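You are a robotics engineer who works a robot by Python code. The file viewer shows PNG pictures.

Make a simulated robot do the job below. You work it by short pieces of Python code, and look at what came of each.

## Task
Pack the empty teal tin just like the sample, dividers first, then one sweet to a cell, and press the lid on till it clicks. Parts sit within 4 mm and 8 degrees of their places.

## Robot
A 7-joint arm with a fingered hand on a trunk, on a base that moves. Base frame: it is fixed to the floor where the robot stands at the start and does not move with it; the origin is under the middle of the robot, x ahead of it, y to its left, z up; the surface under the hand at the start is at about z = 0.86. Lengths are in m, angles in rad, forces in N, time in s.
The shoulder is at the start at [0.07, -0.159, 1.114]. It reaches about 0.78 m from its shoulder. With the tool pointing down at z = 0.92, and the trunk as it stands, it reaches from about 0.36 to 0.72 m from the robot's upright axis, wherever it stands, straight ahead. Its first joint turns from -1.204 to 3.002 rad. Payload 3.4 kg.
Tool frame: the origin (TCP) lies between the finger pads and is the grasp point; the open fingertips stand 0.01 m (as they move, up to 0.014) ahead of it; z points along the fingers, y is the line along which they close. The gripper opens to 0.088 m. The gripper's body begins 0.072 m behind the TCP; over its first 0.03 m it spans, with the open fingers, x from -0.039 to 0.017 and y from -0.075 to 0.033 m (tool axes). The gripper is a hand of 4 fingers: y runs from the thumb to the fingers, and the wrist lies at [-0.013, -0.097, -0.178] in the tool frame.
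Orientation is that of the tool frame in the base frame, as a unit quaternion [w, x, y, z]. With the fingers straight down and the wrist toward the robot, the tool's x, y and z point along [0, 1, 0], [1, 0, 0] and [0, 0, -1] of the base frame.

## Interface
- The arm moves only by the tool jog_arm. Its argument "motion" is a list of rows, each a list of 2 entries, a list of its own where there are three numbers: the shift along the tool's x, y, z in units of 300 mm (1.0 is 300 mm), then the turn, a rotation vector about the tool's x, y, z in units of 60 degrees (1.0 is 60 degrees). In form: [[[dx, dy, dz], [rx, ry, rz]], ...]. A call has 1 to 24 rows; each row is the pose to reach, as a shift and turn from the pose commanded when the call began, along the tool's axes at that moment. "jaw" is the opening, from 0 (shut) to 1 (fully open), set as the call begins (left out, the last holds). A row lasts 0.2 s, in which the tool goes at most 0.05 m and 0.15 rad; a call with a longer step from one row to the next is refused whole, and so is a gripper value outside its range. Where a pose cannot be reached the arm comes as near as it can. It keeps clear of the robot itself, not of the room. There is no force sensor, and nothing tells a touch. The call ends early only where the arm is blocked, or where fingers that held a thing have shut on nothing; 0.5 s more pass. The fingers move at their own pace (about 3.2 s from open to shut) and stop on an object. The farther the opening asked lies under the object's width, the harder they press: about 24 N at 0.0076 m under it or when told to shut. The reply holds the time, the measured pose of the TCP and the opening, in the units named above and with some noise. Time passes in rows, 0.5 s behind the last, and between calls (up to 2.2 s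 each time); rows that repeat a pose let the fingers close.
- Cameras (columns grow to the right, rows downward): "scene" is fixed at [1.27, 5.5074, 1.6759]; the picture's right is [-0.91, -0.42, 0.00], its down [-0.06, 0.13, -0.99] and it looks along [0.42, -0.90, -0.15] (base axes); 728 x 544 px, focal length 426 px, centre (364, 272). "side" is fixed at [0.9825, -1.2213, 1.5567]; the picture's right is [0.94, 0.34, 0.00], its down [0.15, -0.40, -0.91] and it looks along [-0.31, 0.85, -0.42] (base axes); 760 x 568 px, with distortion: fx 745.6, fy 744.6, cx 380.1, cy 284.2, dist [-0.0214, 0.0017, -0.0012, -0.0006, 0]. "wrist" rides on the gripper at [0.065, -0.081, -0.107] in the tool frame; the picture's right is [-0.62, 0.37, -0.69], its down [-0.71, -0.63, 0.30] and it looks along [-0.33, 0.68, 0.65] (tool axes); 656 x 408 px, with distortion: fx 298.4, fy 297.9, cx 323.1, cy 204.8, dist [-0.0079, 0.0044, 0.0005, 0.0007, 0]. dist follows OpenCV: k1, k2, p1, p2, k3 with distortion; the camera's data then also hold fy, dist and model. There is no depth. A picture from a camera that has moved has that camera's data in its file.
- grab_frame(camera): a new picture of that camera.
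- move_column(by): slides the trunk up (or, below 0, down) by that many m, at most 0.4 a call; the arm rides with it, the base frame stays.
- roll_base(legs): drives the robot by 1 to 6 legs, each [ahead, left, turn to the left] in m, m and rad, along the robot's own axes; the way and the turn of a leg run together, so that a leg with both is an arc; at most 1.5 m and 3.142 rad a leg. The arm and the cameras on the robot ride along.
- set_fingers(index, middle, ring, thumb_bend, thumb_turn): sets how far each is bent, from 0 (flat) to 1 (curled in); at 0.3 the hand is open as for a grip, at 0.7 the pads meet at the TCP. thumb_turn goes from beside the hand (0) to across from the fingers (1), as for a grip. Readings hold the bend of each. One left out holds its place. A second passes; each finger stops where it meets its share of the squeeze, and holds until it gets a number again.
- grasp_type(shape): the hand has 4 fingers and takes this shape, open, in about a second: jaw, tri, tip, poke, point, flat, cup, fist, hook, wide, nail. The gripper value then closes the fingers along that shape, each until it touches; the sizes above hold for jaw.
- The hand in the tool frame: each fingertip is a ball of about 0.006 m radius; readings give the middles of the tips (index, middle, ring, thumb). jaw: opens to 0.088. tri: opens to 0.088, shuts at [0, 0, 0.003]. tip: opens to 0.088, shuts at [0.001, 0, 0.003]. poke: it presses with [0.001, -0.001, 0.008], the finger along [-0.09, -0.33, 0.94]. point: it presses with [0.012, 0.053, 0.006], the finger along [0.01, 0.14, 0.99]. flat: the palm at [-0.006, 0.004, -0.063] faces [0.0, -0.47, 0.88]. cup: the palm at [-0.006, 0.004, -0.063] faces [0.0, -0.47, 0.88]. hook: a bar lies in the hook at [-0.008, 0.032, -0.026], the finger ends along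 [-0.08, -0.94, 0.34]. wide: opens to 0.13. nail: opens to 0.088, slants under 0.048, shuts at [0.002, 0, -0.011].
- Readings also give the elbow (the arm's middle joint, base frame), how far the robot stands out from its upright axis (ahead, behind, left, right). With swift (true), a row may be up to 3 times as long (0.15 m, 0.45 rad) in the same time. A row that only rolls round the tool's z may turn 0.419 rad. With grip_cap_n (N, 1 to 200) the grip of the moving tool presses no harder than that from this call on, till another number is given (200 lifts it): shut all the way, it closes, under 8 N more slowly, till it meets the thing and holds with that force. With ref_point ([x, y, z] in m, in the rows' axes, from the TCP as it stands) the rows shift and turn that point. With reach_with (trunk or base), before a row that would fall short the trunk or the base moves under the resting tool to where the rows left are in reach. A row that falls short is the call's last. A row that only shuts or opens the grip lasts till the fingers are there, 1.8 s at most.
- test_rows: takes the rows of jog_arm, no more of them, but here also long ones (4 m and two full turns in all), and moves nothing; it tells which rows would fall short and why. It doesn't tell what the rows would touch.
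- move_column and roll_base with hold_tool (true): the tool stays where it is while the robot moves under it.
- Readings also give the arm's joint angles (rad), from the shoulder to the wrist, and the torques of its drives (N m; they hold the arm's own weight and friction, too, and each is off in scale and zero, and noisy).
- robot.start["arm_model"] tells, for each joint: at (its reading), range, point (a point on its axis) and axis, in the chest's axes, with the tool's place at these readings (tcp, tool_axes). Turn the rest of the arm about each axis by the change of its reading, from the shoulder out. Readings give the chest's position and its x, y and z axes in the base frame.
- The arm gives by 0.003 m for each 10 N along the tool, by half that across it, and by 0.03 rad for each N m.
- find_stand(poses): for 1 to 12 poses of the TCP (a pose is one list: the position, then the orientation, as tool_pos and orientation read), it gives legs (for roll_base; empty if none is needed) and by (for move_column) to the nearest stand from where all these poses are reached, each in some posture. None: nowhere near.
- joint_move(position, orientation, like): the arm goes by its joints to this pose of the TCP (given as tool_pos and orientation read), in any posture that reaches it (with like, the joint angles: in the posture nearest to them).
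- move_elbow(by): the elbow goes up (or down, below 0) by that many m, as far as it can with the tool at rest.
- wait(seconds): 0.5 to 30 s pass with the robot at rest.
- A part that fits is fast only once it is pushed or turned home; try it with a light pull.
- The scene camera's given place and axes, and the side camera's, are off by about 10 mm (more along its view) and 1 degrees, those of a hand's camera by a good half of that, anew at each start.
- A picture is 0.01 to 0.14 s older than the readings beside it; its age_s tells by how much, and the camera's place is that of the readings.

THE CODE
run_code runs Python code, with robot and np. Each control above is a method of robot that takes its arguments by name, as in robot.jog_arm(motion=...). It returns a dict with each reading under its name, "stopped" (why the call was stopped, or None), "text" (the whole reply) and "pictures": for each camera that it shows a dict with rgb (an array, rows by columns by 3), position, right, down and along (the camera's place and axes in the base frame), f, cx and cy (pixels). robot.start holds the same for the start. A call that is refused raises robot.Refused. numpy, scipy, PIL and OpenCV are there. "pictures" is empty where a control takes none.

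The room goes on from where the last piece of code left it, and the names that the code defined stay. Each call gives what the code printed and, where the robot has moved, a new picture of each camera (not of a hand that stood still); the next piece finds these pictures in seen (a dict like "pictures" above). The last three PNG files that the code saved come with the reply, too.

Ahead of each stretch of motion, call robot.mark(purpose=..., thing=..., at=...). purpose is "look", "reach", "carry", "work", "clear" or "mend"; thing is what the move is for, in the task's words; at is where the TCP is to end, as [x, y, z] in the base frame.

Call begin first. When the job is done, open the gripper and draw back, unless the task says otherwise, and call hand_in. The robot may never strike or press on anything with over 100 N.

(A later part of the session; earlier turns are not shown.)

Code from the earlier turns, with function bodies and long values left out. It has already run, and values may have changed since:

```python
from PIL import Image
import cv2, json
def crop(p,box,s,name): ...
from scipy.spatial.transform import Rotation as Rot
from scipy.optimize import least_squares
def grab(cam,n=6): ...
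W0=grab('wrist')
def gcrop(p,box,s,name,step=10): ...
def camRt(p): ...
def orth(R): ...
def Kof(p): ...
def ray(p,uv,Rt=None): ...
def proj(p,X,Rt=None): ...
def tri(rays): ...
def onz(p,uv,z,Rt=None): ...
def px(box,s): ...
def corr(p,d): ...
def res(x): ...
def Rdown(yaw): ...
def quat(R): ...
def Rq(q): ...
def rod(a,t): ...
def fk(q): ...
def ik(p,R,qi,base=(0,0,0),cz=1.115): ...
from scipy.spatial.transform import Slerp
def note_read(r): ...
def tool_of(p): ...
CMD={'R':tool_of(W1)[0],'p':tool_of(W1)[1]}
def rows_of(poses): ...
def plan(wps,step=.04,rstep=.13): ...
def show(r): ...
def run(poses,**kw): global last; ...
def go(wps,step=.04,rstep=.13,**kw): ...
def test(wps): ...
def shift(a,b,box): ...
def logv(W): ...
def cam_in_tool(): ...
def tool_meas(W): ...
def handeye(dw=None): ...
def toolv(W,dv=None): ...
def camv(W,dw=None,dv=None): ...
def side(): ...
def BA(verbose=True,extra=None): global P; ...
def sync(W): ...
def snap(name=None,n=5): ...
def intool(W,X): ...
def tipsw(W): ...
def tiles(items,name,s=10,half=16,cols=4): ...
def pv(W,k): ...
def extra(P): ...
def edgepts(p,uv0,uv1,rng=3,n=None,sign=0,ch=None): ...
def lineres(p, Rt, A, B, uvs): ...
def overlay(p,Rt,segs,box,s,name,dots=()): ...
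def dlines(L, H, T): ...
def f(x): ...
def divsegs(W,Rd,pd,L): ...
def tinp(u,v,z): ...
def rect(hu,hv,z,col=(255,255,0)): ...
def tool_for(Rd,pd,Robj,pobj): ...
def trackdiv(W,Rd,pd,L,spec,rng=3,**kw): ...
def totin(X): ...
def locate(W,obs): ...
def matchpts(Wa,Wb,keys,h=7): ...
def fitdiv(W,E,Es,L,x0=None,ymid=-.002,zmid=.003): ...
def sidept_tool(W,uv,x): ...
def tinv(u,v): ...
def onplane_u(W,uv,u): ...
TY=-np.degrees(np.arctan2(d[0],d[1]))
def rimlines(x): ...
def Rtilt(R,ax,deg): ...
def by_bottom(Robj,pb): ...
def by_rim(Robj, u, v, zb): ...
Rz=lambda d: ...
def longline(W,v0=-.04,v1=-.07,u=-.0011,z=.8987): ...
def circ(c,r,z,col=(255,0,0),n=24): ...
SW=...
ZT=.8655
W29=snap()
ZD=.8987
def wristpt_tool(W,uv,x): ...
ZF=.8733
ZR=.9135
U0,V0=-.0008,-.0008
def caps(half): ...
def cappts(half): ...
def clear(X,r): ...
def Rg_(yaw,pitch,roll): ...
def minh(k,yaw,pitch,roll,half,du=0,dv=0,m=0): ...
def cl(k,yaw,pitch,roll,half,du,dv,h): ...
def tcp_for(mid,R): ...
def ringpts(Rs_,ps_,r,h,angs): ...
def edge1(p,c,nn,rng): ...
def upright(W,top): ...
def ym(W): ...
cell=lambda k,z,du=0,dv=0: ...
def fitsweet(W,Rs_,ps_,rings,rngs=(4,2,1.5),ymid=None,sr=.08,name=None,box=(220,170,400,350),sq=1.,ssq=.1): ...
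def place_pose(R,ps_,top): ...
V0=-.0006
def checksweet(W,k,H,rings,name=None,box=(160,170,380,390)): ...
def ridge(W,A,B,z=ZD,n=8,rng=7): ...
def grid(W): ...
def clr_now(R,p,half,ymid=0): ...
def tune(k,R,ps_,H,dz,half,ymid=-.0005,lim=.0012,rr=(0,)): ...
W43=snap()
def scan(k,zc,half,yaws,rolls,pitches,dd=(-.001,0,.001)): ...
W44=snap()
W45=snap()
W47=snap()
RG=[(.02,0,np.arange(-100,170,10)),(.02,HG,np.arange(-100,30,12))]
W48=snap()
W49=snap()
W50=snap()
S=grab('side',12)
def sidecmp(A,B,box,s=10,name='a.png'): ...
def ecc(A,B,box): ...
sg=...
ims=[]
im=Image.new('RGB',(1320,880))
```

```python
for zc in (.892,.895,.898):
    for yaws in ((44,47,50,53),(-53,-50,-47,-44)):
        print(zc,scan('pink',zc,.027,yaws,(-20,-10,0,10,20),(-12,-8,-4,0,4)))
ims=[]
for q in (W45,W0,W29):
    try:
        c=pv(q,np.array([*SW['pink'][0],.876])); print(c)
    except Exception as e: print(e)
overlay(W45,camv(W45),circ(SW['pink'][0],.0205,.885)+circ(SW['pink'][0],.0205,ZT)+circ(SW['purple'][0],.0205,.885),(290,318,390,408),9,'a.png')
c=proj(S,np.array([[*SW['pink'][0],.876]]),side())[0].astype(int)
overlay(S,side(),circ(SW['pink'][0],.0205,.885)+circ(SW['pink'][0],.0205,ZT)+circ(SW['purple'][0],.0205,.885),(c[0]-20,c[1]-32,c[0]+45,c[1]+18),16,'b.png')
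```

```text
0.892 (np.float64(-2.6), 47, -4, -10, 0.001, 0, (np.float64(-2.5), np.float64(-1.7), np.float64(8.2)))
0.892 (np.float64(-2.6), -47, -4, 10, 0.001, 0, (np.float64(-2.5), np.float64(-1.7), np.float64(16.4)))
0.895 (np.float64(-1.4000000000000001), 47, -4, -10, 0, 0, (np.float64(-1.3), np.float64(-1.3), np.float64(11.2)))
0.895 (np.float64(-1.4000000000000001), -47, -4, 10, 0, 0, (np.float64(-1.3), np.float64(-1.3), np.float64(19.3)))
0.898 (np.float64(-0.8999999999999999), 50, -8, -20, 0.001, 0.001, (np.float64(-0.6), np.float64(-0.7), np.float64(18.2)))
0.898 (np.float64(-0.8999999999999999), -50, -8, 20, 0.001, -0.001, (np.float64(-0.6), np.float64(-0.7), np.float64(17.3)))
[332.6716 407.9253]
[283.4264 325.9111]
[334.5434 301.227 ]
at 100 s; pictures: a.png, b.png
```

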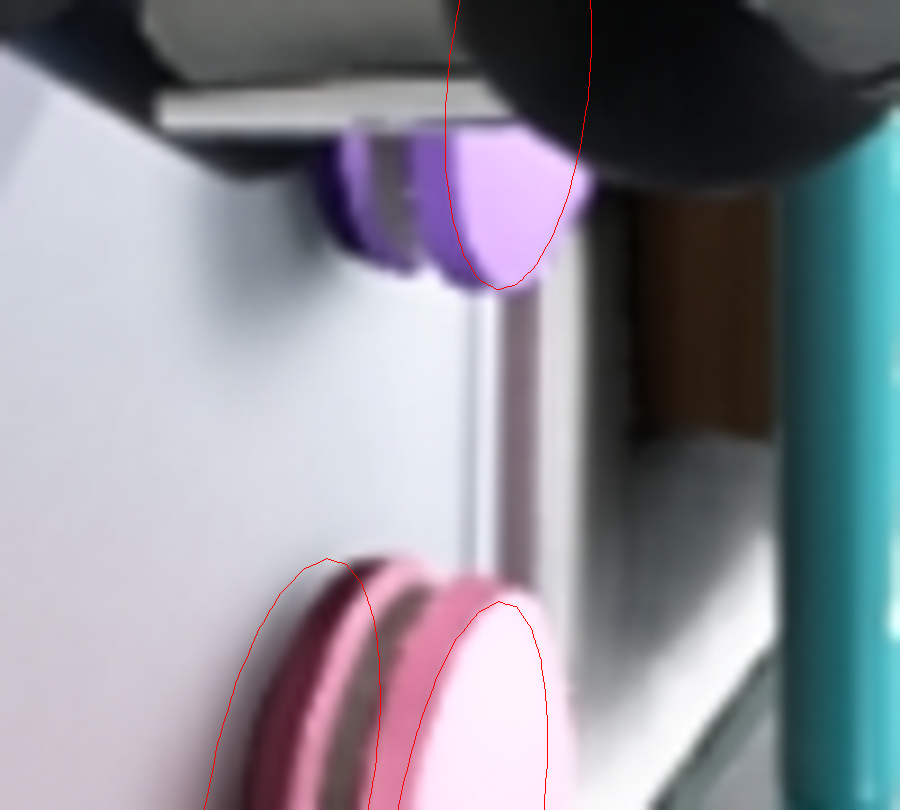

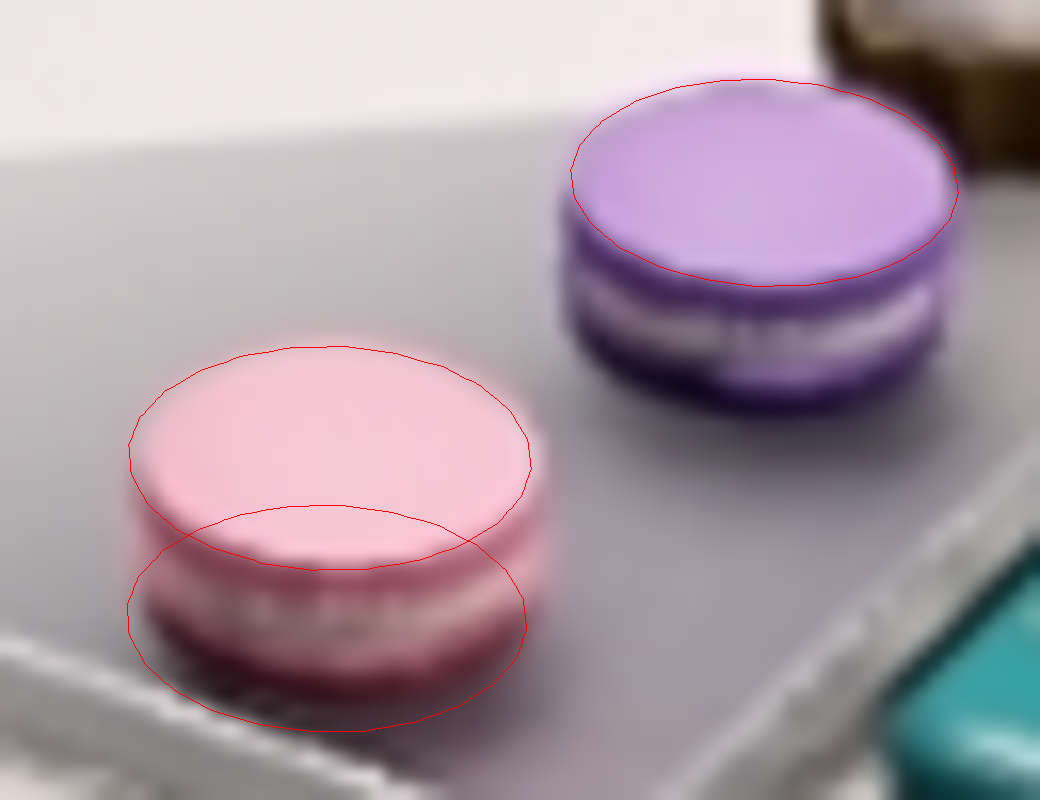

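```python
p0=CMD['p'].copy()
robot.mark(purpose='clear',thing='green cake',at=(p0+[0,0,.03]).tolist())
r=go([(p0+tinv(0,.001)+[0,0,.003],None,.004),(p0+tinv(0,.002)+[0,0,.012],None,.01),(p0+tinv(0,.002)+[0,0,.03],None,.02)],jaw=.44)
W51=snap()
if r['stopped']: sync(W51)
checksweet(W51,'green',.026,RG[:1],name='a.png',box=(160,170,340,350)); grid(W51)
print(ecc(W45['side'],W51['side'],(406,319,420,328)),ecc(W45['side'],W51['side'],(445,282,458,295)))
```

```text
t 101.4 stopped None pos [0.6037, 0.0009, 0.9374] err mm [0.1 1.2 1.4] rot err deg [ 0.13  0.04 -0.03] w 0.0386
  q [2.307, 0.71, 0.723, 2.234, -2.241, -0.834, 1.084] tau [10.27, -2.75, 4.45, -2.74, -0.21, 0.02, -0.01] chest [0.1218, 0.0888, 1.1137]
  tips [[-0.0005, 0.025, 0.0026], [-0.0066, -0.0021, -0.0399], [-0.0203, -0.0059, -0.0452], [-0.0008, -0.0257, 0.0036]] bend [0.52, 0.93, 0.95, 0.53, 1.0]
tool [ 0.6037 -0.0006  0.9368] err mm [ 0.1 -0.2  0.8] rot [ 0.08 -0.04 -0.01]
sweet top in tool mm [12.6 -3.7 34.8] axis in tool [ 0.374 -0.038  0.927] scale y,x [0.998 0.997] tilt deg (base x,y) [0.1 0. ] top base [ 0.6025 -0.003   0.8997] tin mm [ 27.8 -56.5 899.7] med res 0.06 27
green off its place (u,v) mm [ 1.4 -0.6]
long v+ -1.7 (8); long mid -1.6 (8); long v- -1.6 (8); s+ far 26.4 (8); s- near -30.1 (4); s- far -27.8 (8); 
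(array([-0.36,  0.37]), 0.991) (array([-0.19,  0.11]), 0.993)
at 101 s; pictures: scene, wrist, side, a.png
```

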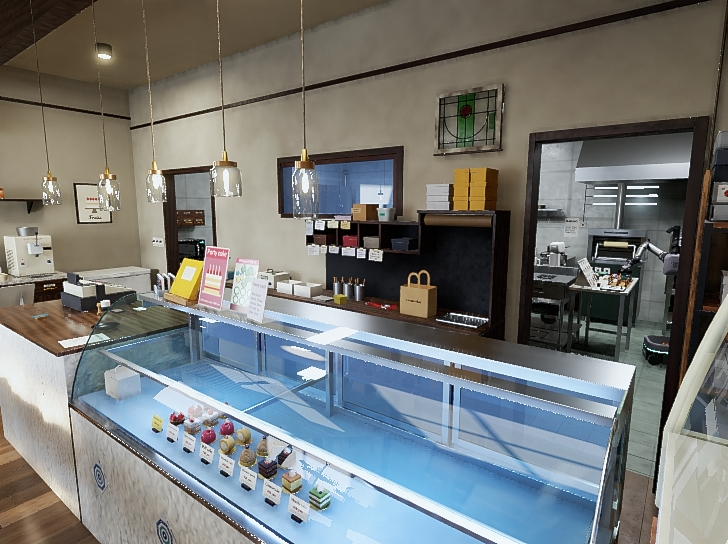

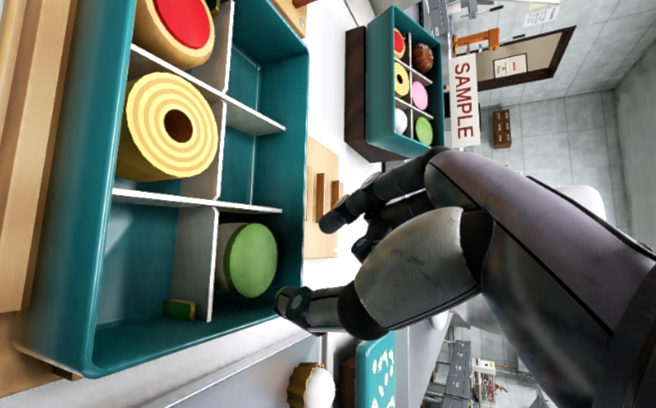

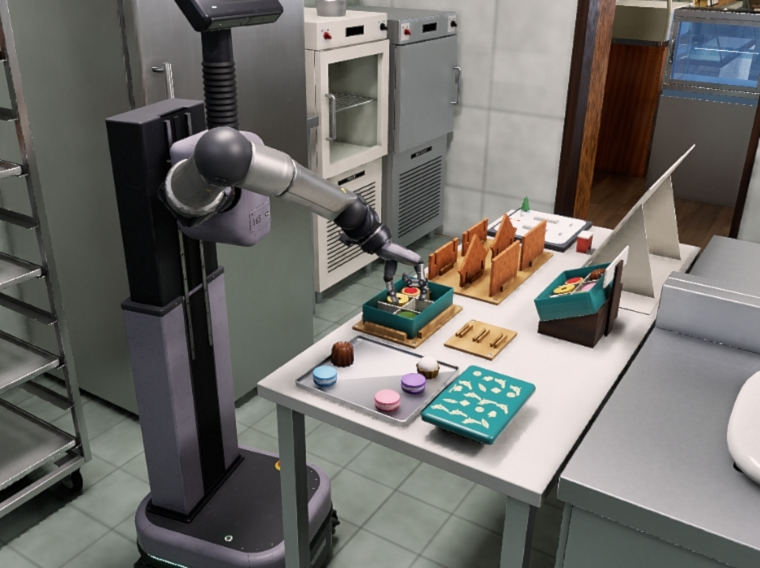

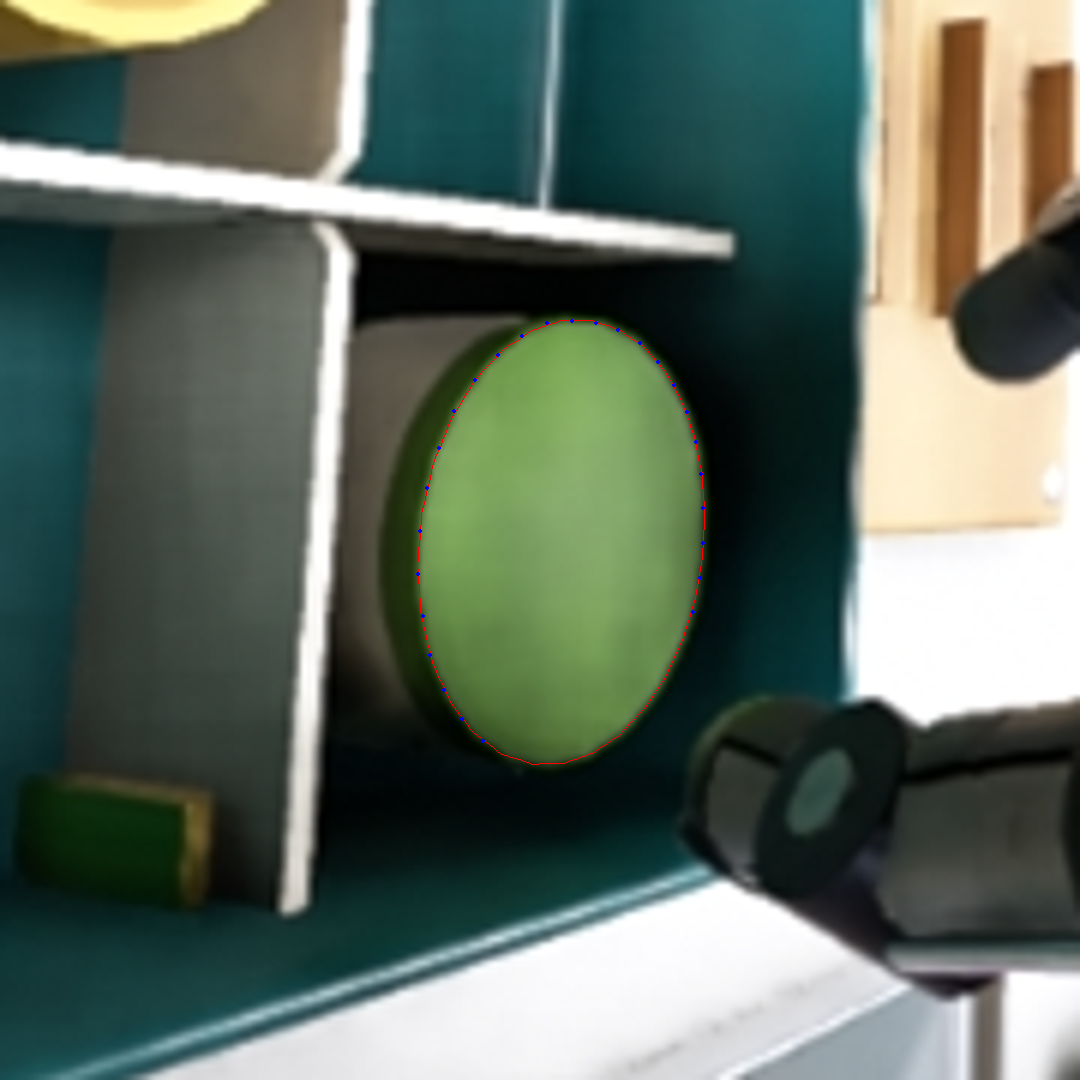

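```python
U0,V0=-.0011,-.0014
Rg=Rg_(TY+48,-1.5,-14)
pt_=np.array([.651,-.255,.8857]); pg=tcp_for(pt_-[0,0,.0045],Rg)
test([([pg[0],pg[1],.92],Rg),(pg,Rg)])
robot.mark(purpose='reach',thing='pink macaron',at=pg.tolist())
p0=CMD['p'].copy(); R0=CMD['R'].copy(); sl=Slerp([0,1],Rot.from_matrix([R0,Rg]))
r=go([(p0+[.003,-.02,.008],sl(.1).as_matrix()),([pg[0]-.004,pg[1]+.025,.938],sl(.9).as_matrix()),([pg[0],pg[1],.916],Rg,.02)],jaw=.62)
W52=snap()
overlay(W52,camv(W52),circ(pt_,.0205,pt_[2])+circ(pt_,.0205,ZT),(180,190,330,340),7,'a.png')
```

```text
every row is in reach
fingertips at the last pose, as now bent (base frame): [[0.671, -0.24, 0.882], [0.646, -0.254, 0.925], [0.65, -0.266, 0.934], [0.63, -0.27, 0.881]]
t 103.8 stopped None pos [0.6515, -0.2545, 0.9152] err mm [ 1.  -0.  -0.8] rot err deg [-0.03 -0.22 -0.32] w 0.0533
  q [2.454, 1.257, 0.417, 1.71, -1.311, -0.539, -0.457] tau [7.92, -7.21, 5.67, -2.56, 0.12, 0.53, -0.01] chest [0.1206, 0.0873, 1.1153]
  tips [[-0.0005, 0.0324, 0.0029], [-0.0066, -0.0021, -0.0399], [-0.0203, -0.0059, -0.0452], [0.0003, -0.0342, 0.0025]] bend [0.45, 0.93, 0.95, 0.46, 0.99]
tool [ 0.6507 -0.2547  0.9158] err mm [ 0.2 -0.3 -0.2] rot [-0.06 -0.22 -0.26]
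at 104 s; pictures: scene, wrist, side, a.png
```

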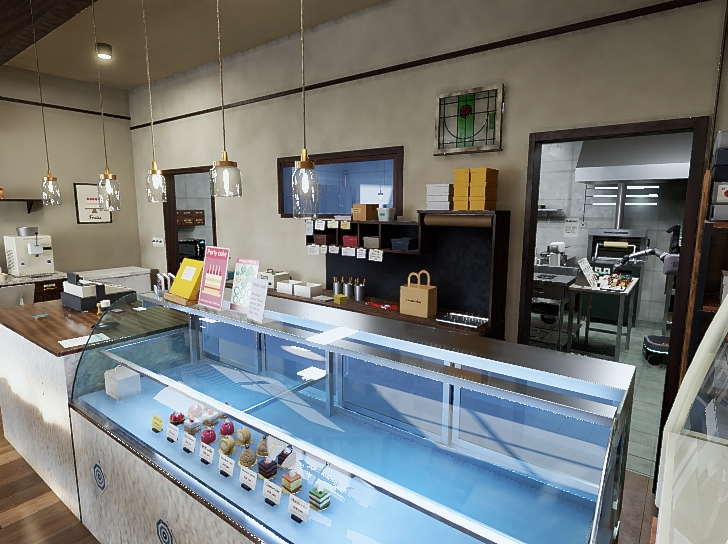

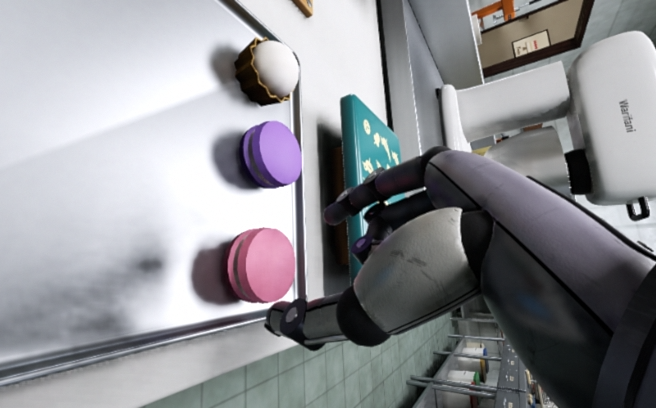

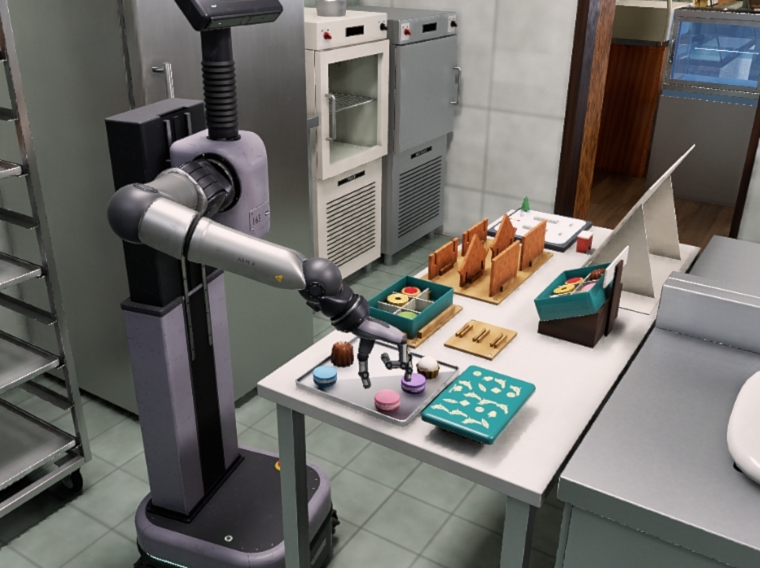

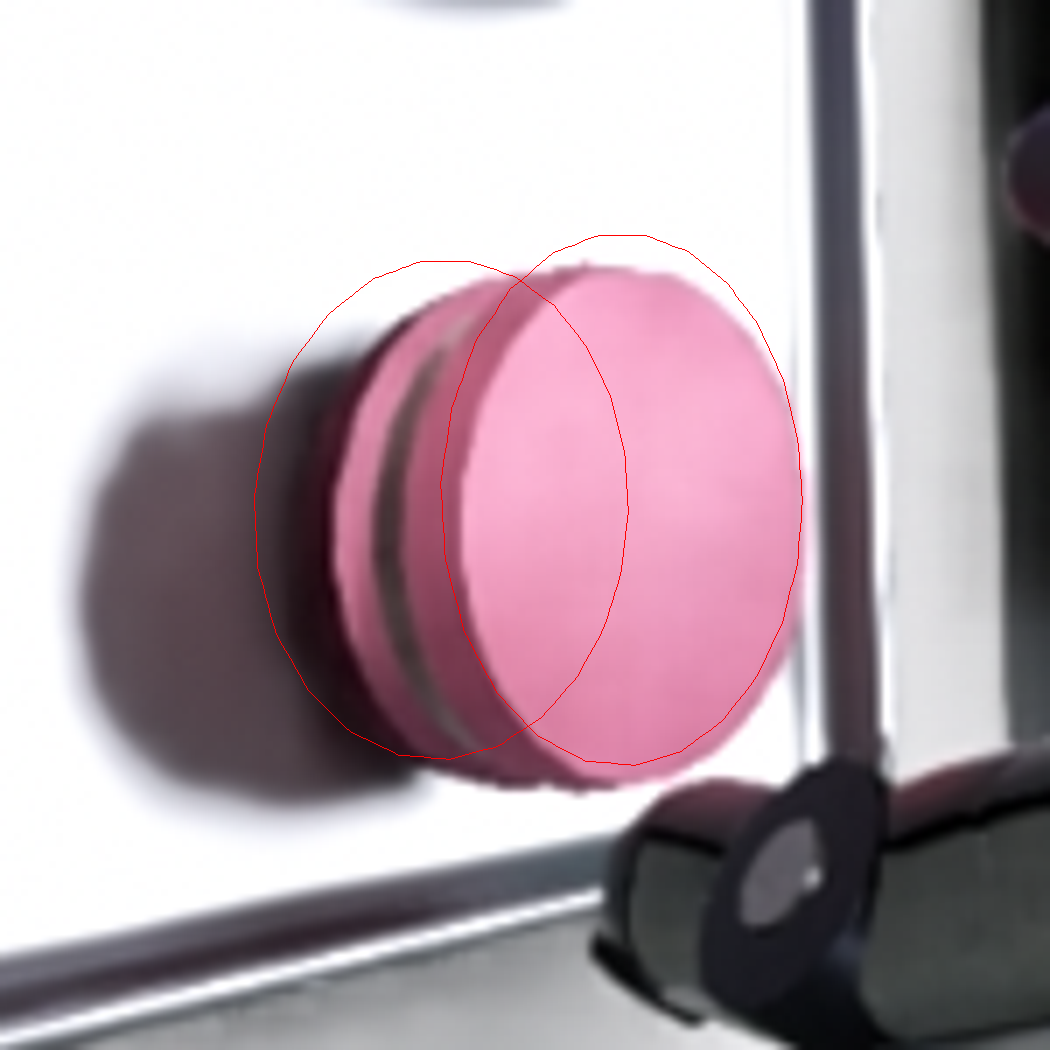

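```python
for rr in (.020,.0205,.021):
    RP=[(rr,0,np.arange(-125,55,10)),(rr,.0134,np.arange(-120,50,10))]
    R_,p_=upright(W52,[.652,-.258,.8845])
    Rs_,ps_=fitsweet(W52,R_,p_,RP,rngs=(3,2,1.5),sr=.005,ssq=.005,name='a.png' if rr==.0205 else None,box=(210,210,320,320))
    X=toolv(W52)[0]@ps_+toolv(W52)[1]
    if rr==.0205:
        S=grab('side',12); c=proj(S,np.array([[*SW['pink'][0],.876]]),side())[0].astype(int)
        overlay(S,side(),circ(X,rr,X[2])+circ(X,rr,X[2]-.0134),(c[0]-20,c[1]-18,c[0]+22,c[1]+18),20,'b.png')
```

```text
sweet top in tool mm [ 4.7 -1.7 29.3] axis in tool [ 0.246 -0.029  0.969] scale y,x [1.001 1.013] tilt deg (base x,y) [ 0. -0.] top base [ 0.6515 -0.2574  0.8863] tin mm [ 131.1 -294.1  886.3] med res 0.17 32
sweet top in tool mm [ 4.2 -0.9 30.1] axis in tool [ 0.245 -0.029  0.969] scale y,x [1.    1.001] tilt deg (base x,y) [ 0. -0.] top base [ 0.6526 -0.2575  0.8856] tin mm [ 132.1 -294.   885.6] med res 0.23 31
sweet top in tool mm [ 3.7 -0.3 30.7] axis in tool [ 0.245 -0.029  0.969] scale y,x [1.    0.997] tilt deg (base x,y) [0. 0.] top base [ 0.6535 -0.2576  0.8852] tin mm [ 133.  -294.   885.2] med res 0.16 31
at 104 s; pictures: a.png, b.png
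```

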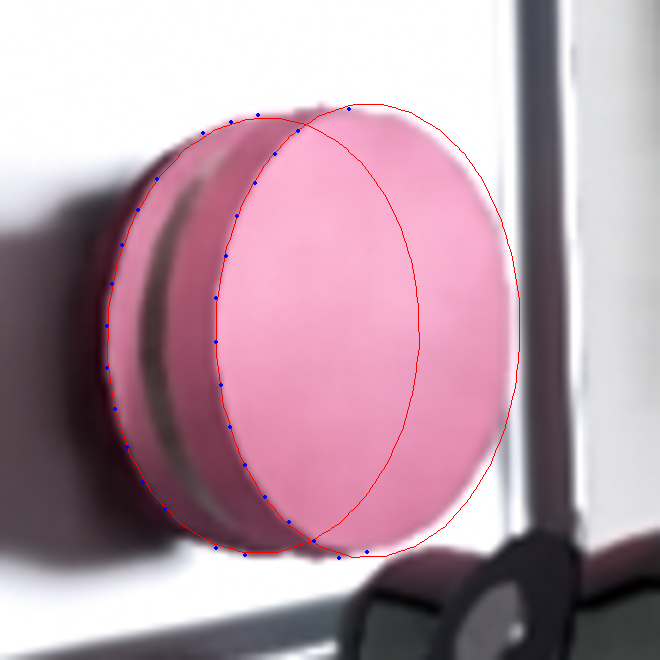

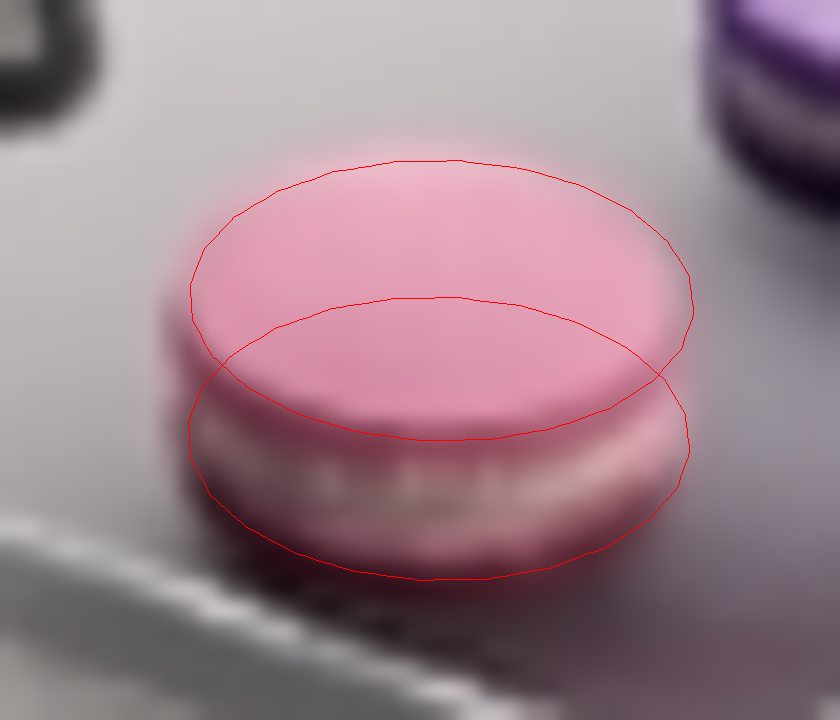

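```python
RP=[(.0198,0,np.arange(-150,200,10)),(.0207,.0125,np.arange(-120,50,10))]
R_,p_=upright(W52,[.6515,-.2574,.886])
Rs_,ps_=fitsweet(W52,R_,p_,RP,rngs=(2.5,2,1.5),sr=.005,ssq=.005,name='a.png',box=(210,210,320,320))
X=toolv(W52)[0]@ps_+toolv(W52)[1]
overlay(S,side(),circ(X,.0198,X[2])+circ(X,.0207,X[2]-.0125),(c[0]-20,c[1]-18,c[0]+22,c[1]+18),20,'b.png')
pt_=X.copy(); HP=.0205
pg=tcp_for(pt_-[0,0,.005],Rg)
r=go([(pg+[0,0,.02],None,.014),(pg+[0,0,.006],None,.008),(pg,None,.004)])
W53=snap()
R_,p_=upright(W53,pt_)
RP=[(.0198,0,np.arange(-100,170,10)),(.0207,.0125,np.arange(-100,50,10))]
Rs_,ps_=fitsweet(W53,R_,p_,RP,rngs=(3,2,1.5),sr=.005,ssq=.005,name='c.png',box=(220,180,380,350))
print('tips mid rel. to top (base mm)',np.round(toolv(W53)[0]@(np.array([0,ym(W53),.003])-ps_)*1000,1))
```

```text
sweet top in tool mm [ 4.2 -1.6 29.7] axis in tool [ 0.243 -0.028  0.97 ] scale y,x [0.999 1.038] tilt deg (base x,y) [-0.1  0. ] top base [ 0.6519 -0.2578  0.886 ] tin mm [ 131.5 -294.4  886. ] med res 0.23 42
t 105.2 stopped None pos [0.6515, -0.2582, 0.8829] err mm [ 0.1 -1.  -1. ] rot err deg [-0.03 -0.22 -0.32] w 0.0533
  q [2.349, 1.236, 0.417, 1.679, -1.283, -0.443, -0.497] tau [7.94, -7.11, 5.28, -2.52, 0.14, 0.51, -0.02] chest [0.1207, 0.0874, 1.1153]
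  tips [[-0.0005, 0.0324, 0.0029], [-0.0066, -0.0021, -0.0399], [-0.0203, -0.0059, -0.0452], [0.0003, -0.0342, 0.0025]] bend [0.45, 0.93, 0.95, 0.46, 0.99]
tool [ 0.6514 -0.2583  0.8834] err mm [-0.1 -1.  -0.5] rot [-0.04 -0.18 -0.3 ]
sweet top in tool mm [-0.6  0.7 -2.6] axis in tool [ 0.24  -0.01   0.971] scale y,x [1.    1.092] tilt deg (base x,y) [-1.  -0.4] top base [ 0.6519 -0.2578  0.8861] tin mm [ 131.5 -294.5  886.1] med res 0.24 41
tips mid rel. to top (base mm) [-0.5 -1.3 -5.6]
at 105 s; pictures: scene, wrist, side, a.png, b.png, c.png
```

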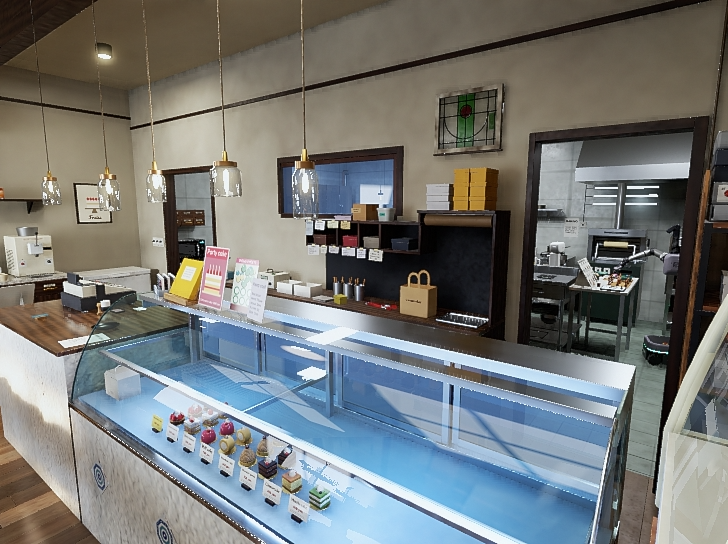

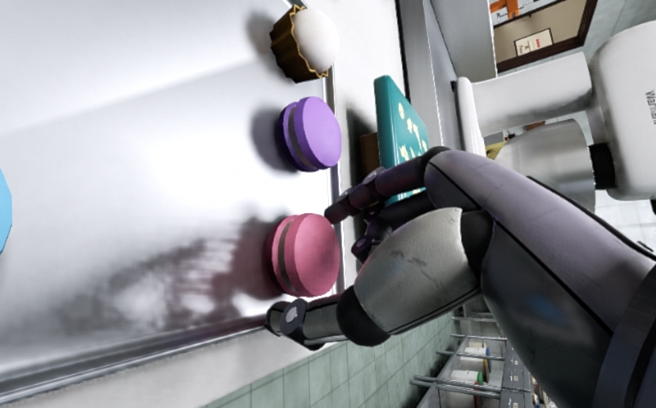

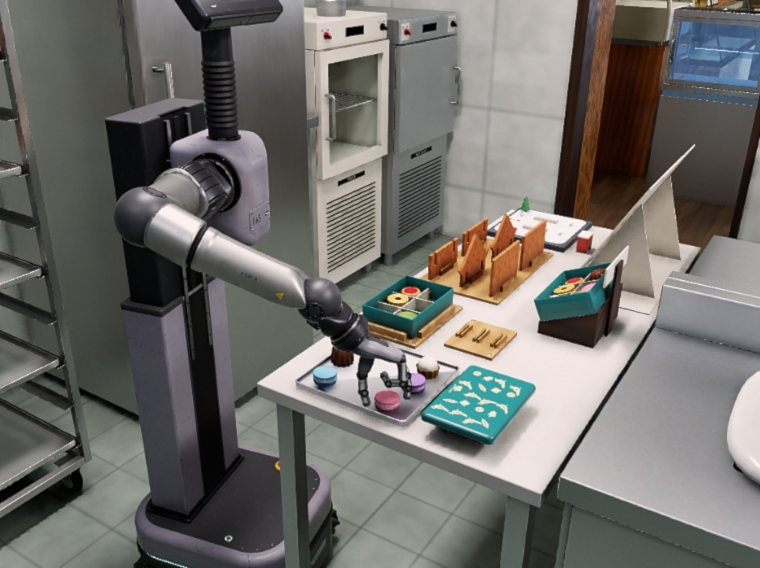

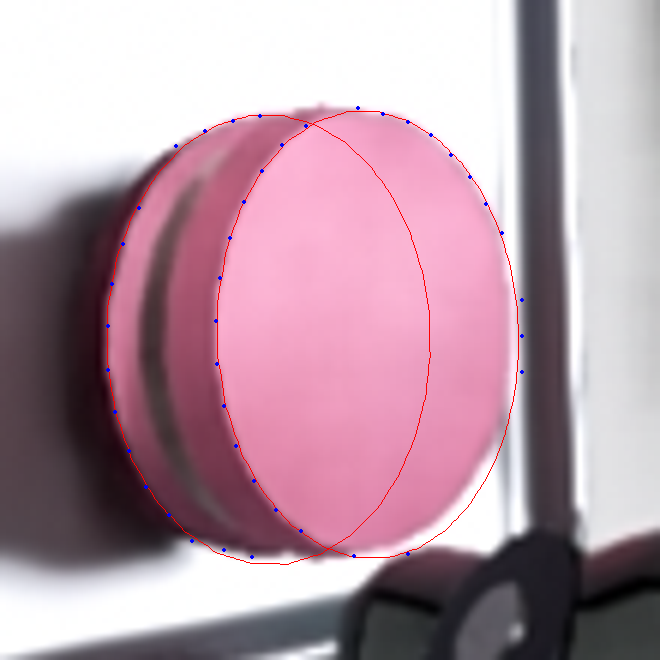

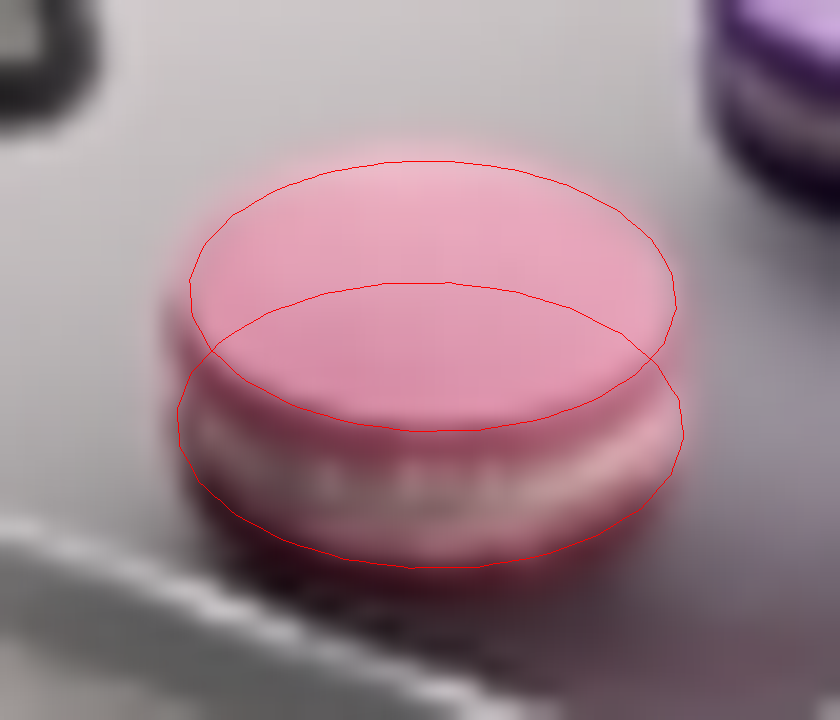

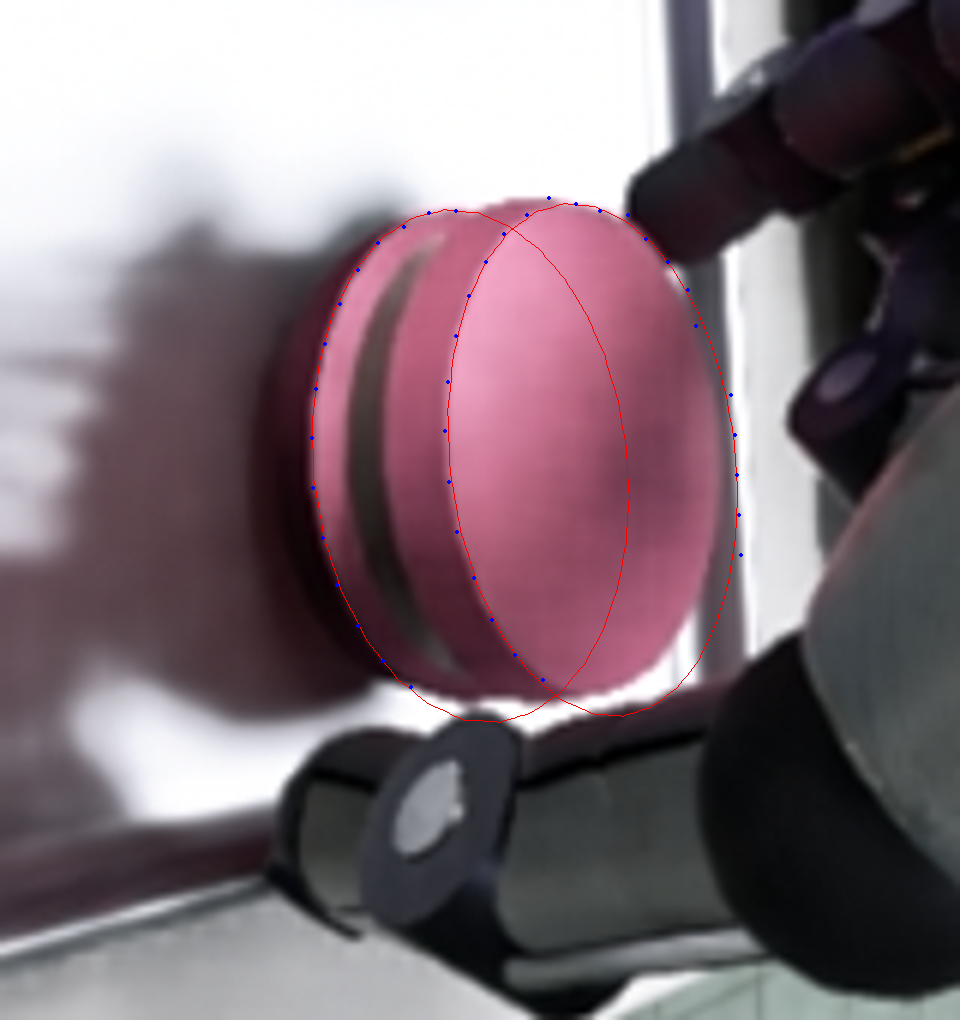

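```python
def ringfit(obs,x0,rfix=None):
    # obs: [(W,uvs)] -> centre xyz and radius of a level ring
    def f(x):
        out=[]
        for W,U in obs:
            Rt=camv(W) if 'read' in W else side()
            X=np.array([onz(W,u,x[2],Rt) for u in U]); d=X[:,:2]-x[:2]; d/=np.linalg.norm(d,axis=1)[:,None]
            rr=rfix or x[3]
            Y=np.c_[x[:2]+rr*d,np.full(len(d),x[2])]; T=np.c_[-d[:,1],d[:,0],np.zeros(len(d))]
            a=proj(W,Y,Rt); t=proj(W,Y+1e-4*T,Rt)-a; t/=np.linalg.norm(t,axis=1)[:,None]; e=np.array(U)-a
            out.append(e[:,0]*t[:,1]-e[:,1]*t[:,0])
        return np.r_[np.concatenate(out),(x-x0)/.02]
    s=least_squares(f,x0,x_scale=.001,loss='soft_l1'); print('ring',np.round(s.x*1000,1),'rms',np.round(np.std(s.fun[:-4]),2)); return s.x
cv=lambda o,s,L:[(o[0]+x/s-.5,o[1]+y/s-.5) for x,y in L]
U53=cv((220,180),6,[(447,420),(457,325),(487,258),(580,202),(630,222),(670,275),(700,350),(718,450),(712,560),(680,635),(630,680),(530,672),(490,615),(462,530)])
U52=cv((210,210),6,[(217,330),(230,235),(265,168),(310,124),(370,108),(430,133),(480,195),(505,265),(512,340),(503,420),(465,495),(420,540),(300,530),(255,480),(228,415)])
x0=np.r_[pt_,.0195]
xj=ringfit([(W52,U52),(W53,U53)],x0); ringfit([(W53,U53)],x0); ringfit([(W53,U53)],x0,.0195); ringfit([(W52,U52)],x0,.0195)
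US=cv((c[0]-20,c[1]-18),20,[(185,285),(250,195),(330,160),(430,148),(560,175),(640,230),(672,295),(620,370),(530,408),(430,418),(320,402),(230,355)])
ringfit([(W52,U52),(W53,U53),(S,US)],x0)
Rt_,p_t=toolv(W53); print(Rt_@np.array([0,ym(W53),.003])+p_t)
```

```text
ring [ 654.3 -257.5  883.5   20.3] rms 0.58
ring [ 651.6 -256.5  885.3   19.9] rms 0.4
ring [ 649.1 -256.1  887.    19.5] rms 0.4
ring [ 649.4 -256.8  888.1   19.5] rms 0.29
ring [ 651.3 -256.9  885.8   19.8] rms 0.65
[ 0.6514 -0.2592  0.8805]
at 105 s; pictures: none, as the robot has not moved
```

```python
pt_=np.array([.6518,-.2568,.8853])
p1=CMD['p']+[.0009,.0024,0]
r=run([(p1,Rg),(p1,Rg),(p1,Rg)],jaw=0,grip_cap_n=2.5)
W54=snap()
def chroma(W):
    a=W['rgb'].astype(float); q=dict(W); m=(a[...,0]-a[...,1])/(a.sum(2)/3+15); q['rgb']=np.clip(np.dstack([m*260,a[...,0]*.6,a[...,1]*.3]),0,255).astype(np.uint8); return q
RP=[(.0198,0,np.arange(-100,170,10)),(.0207,.0125,np.arange(-100,50,10))]
R_,p_=upright(W54,pt_)
Rs_,ps_=fitsweet(chroma(W54),R_,p_,RP,ymid=ym(W54),rngs=(2.5,1.5,1.5),sr=.02,ssq=.05,name='a.png',box=(220,180,380,350))
print('tips mid rel. to top (base mm)',np.round(toolv(W54)[0]@(np.array([0,ym(W54),.003])-ps_)*1000,1))
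```

```text
t 106.4 stopped None pos [0.6513, -0.2557, 0.8833] err mm [-1.  -0.9 -0.6] rot err deg [-0.04 -0.22 -0.21] w 0.0374
  q [2.351, 1.227, 0.412, 1.684, -1.292, -0.436, -0.48] tau [8.67, -7.09, 5.49, -2.52, 0.16, 0.43, -0.03] chest [0.1207, 0.0874, 1.1153]
  tips [[0.0009, 0.0239, 0.0031], [-0.0071, -0.0029, -0.0415], [-0.0209, -0.0067, -0.0471], [-0.0002, -0.0264, 0.0034]] bend [0.53, 0.94, 0.96, 0.53, 1.0]
tool [ 0.6519 -0.2553  0.8839] err mm [-0.4 -0.5 -0. ] rot [-0.07 -0.24 -0.24]
sweet top in tool mm [-1.2 -0.7 -2. ] axis in tool [ 0.237 -0.025  0.971] scale y,x [1.006 1.012] tilt deg (base x,y) [-0.4  0.3] top base [ 0.6517 -0.2564  0.8861] tin mm [ 131.  -293.1  886.1] med res 0.19 31
tips mid rel. to top (base mm) [-0.1 -0.1 -5.2]
at 106 s; pictures: scene, wrist, side, a.png
```

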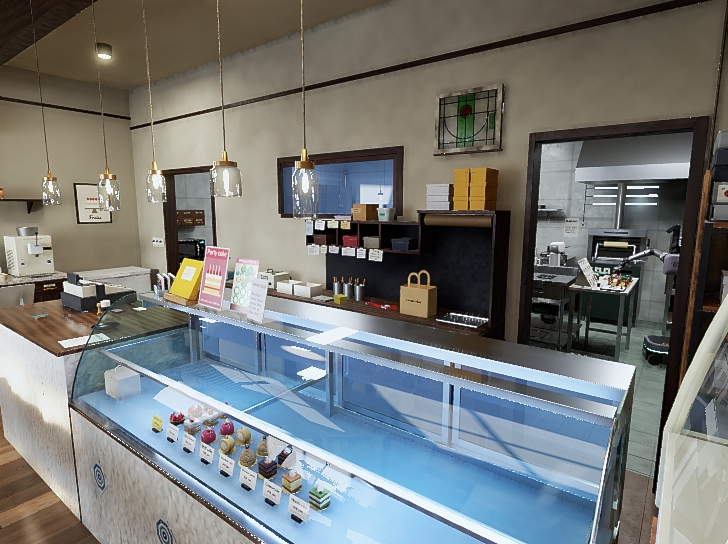

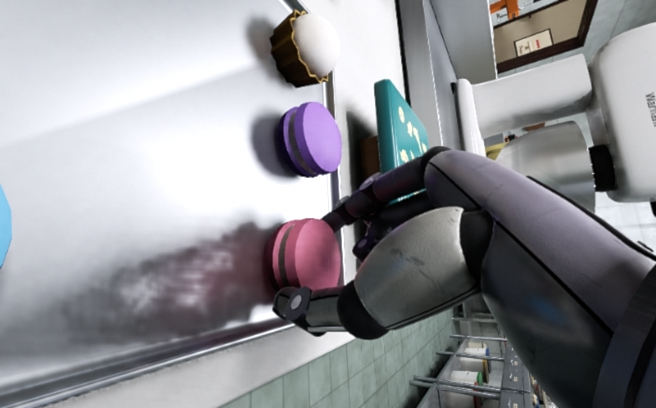

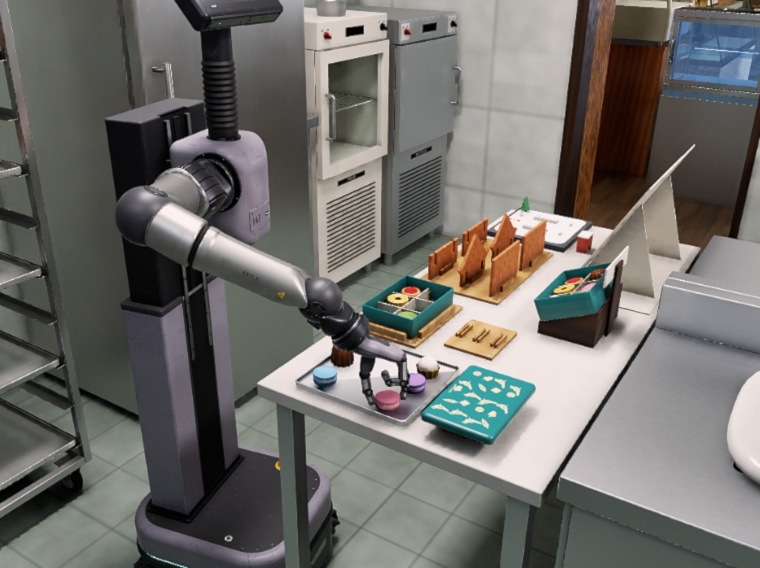

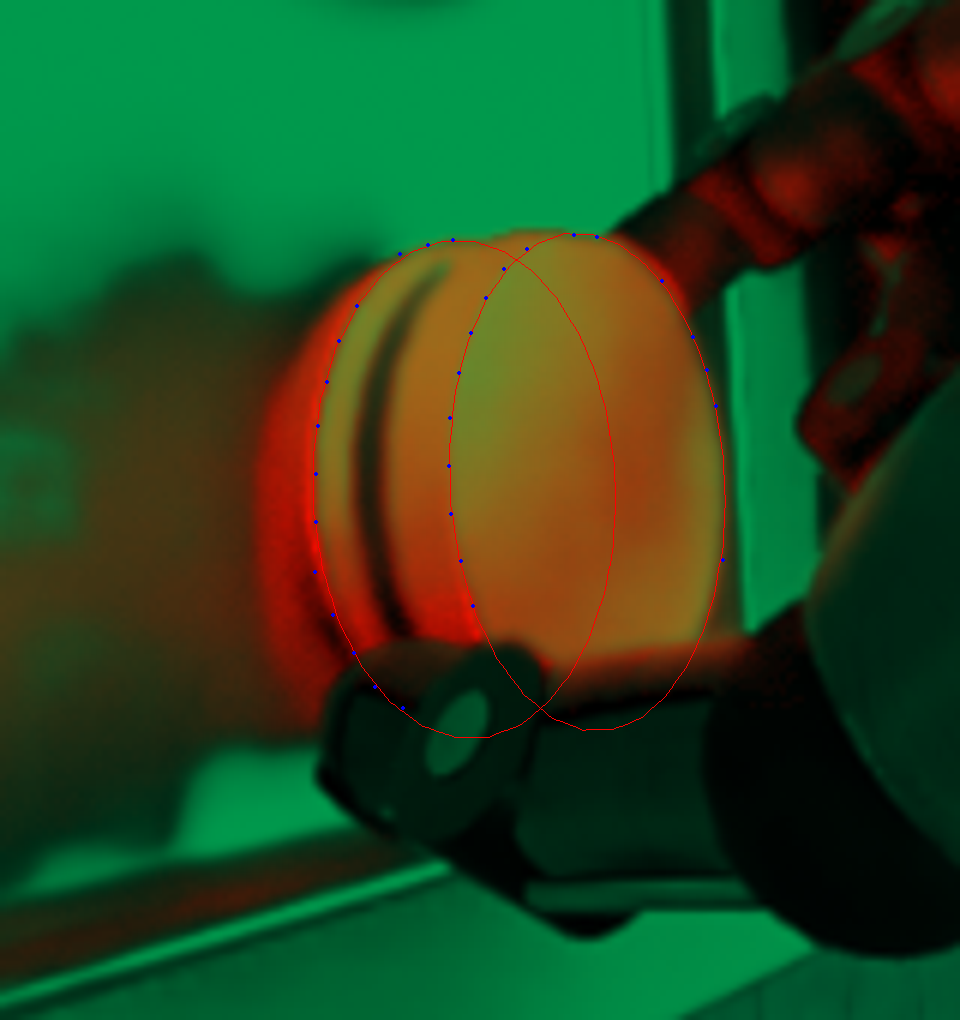

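```python
for zc in (.892,.894,.896,.898):
    print(zc,scan('pink',zc,.0262,(45,47,49,51),(-18,-14,-10),(-7,-5,-3)))
Rp=Rg_(TY+48,-4.5,-13)
pb=place_pose(Rp,ps_,cell('pink',ZF+HP+.006,.0003,.0004))
robot.mark(purpose='carry',thing='pink macaron',at=pb.tolist())
p0=CMD['p'].copy()
r=go([(p0+[0,0,.007],None,.008),(p0+[0,0,.025],None,.02),(p0+[0,.012,.05],None,.03),([.645,-.2,.953],None,.03),([pb[0]+.003,pb[1]-.02,.953],Rp,.04),([pb[0],pb[1],.939],Rp,.013)])
W55=snap()
Rs_,ps_=fitsweet(W55,Rs_,ps_,RP,ymid=ym(W55),rngs=(3,2,1.5),sr=.05,ssq=.03,name='a.png',box=(200,170,380,350))
grid(W55)
```

```text
0.892 (np.float64(-1.9000000000000001), 47, -5, -10, 0.001, 0, (np.float64(-1.8), np.float64(-1.3), np.float64(8.7)))
0.894 (np.float64(-1.38), 47, -3, -18, 0.001, -0.001, (np.float64(-1.2), np.float64(-1.0), np.float64(11.7)))
0.896 (np.float64(-0.8799999999999999), 47, -5, -18, 0.001, 0, (np.float64(-0.7), np.float64(-0.6), np.float64(14.3)))
0.898 (np.float64(-0.24000000000000002), 49, -7, -14, 0.001, 0.001, (np.float64(-0.1), np.float64(-0.0), np.float64(16.0)))
t 109.6 stopped None pos [0.6136, 0.0567, 0.9398] err mm [-0.3  4.2  0.8] rot err deg [-0.19  0.01 -0.28] w 0.0379
  q [2.276, 0.579, 0.77, 2.124, -2.149, -0.684, 1.175] tau [10.4, -1.8, 4.45, -3.21, -0.33, 0.05, 0.07] chest [0.1223, 0.0889, 1.1148]
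  tips [[0.0009, 0.0239, 0.0031], [-0.0065, -0.0035, -0.0432], [-0.0213, -0.0053, -0.0495], [0.0006, -0.027, 0.0013]] bend [0.54, 0.96, 0.98, 0.51, 1.0]
tool [0.614  0.0562 0.9395] err mm [0.  3.7 0.5] rot [-0.15  0.12 -0.18]
sweet top in tool mm [-1.7 -0.9 -2.9] axis in tool [ 0.228 -0.009  0.974] scale y,x [0.999 1.029] tilt deg (base x,y) [-3.  -2.3] top base [0.6136 0.0548 0.9426] tin mm [ 26.1   2.3 942.6] med res 0.19 38
long v+ -2.3 (8); long mid -2.3 (8); long v- -2.4 (5); s+ far 26.4 (7); s- near -30.1 (5); s- far -28.1 (6);
at 110 s; pictures: scene, wrist, side, a.png
```

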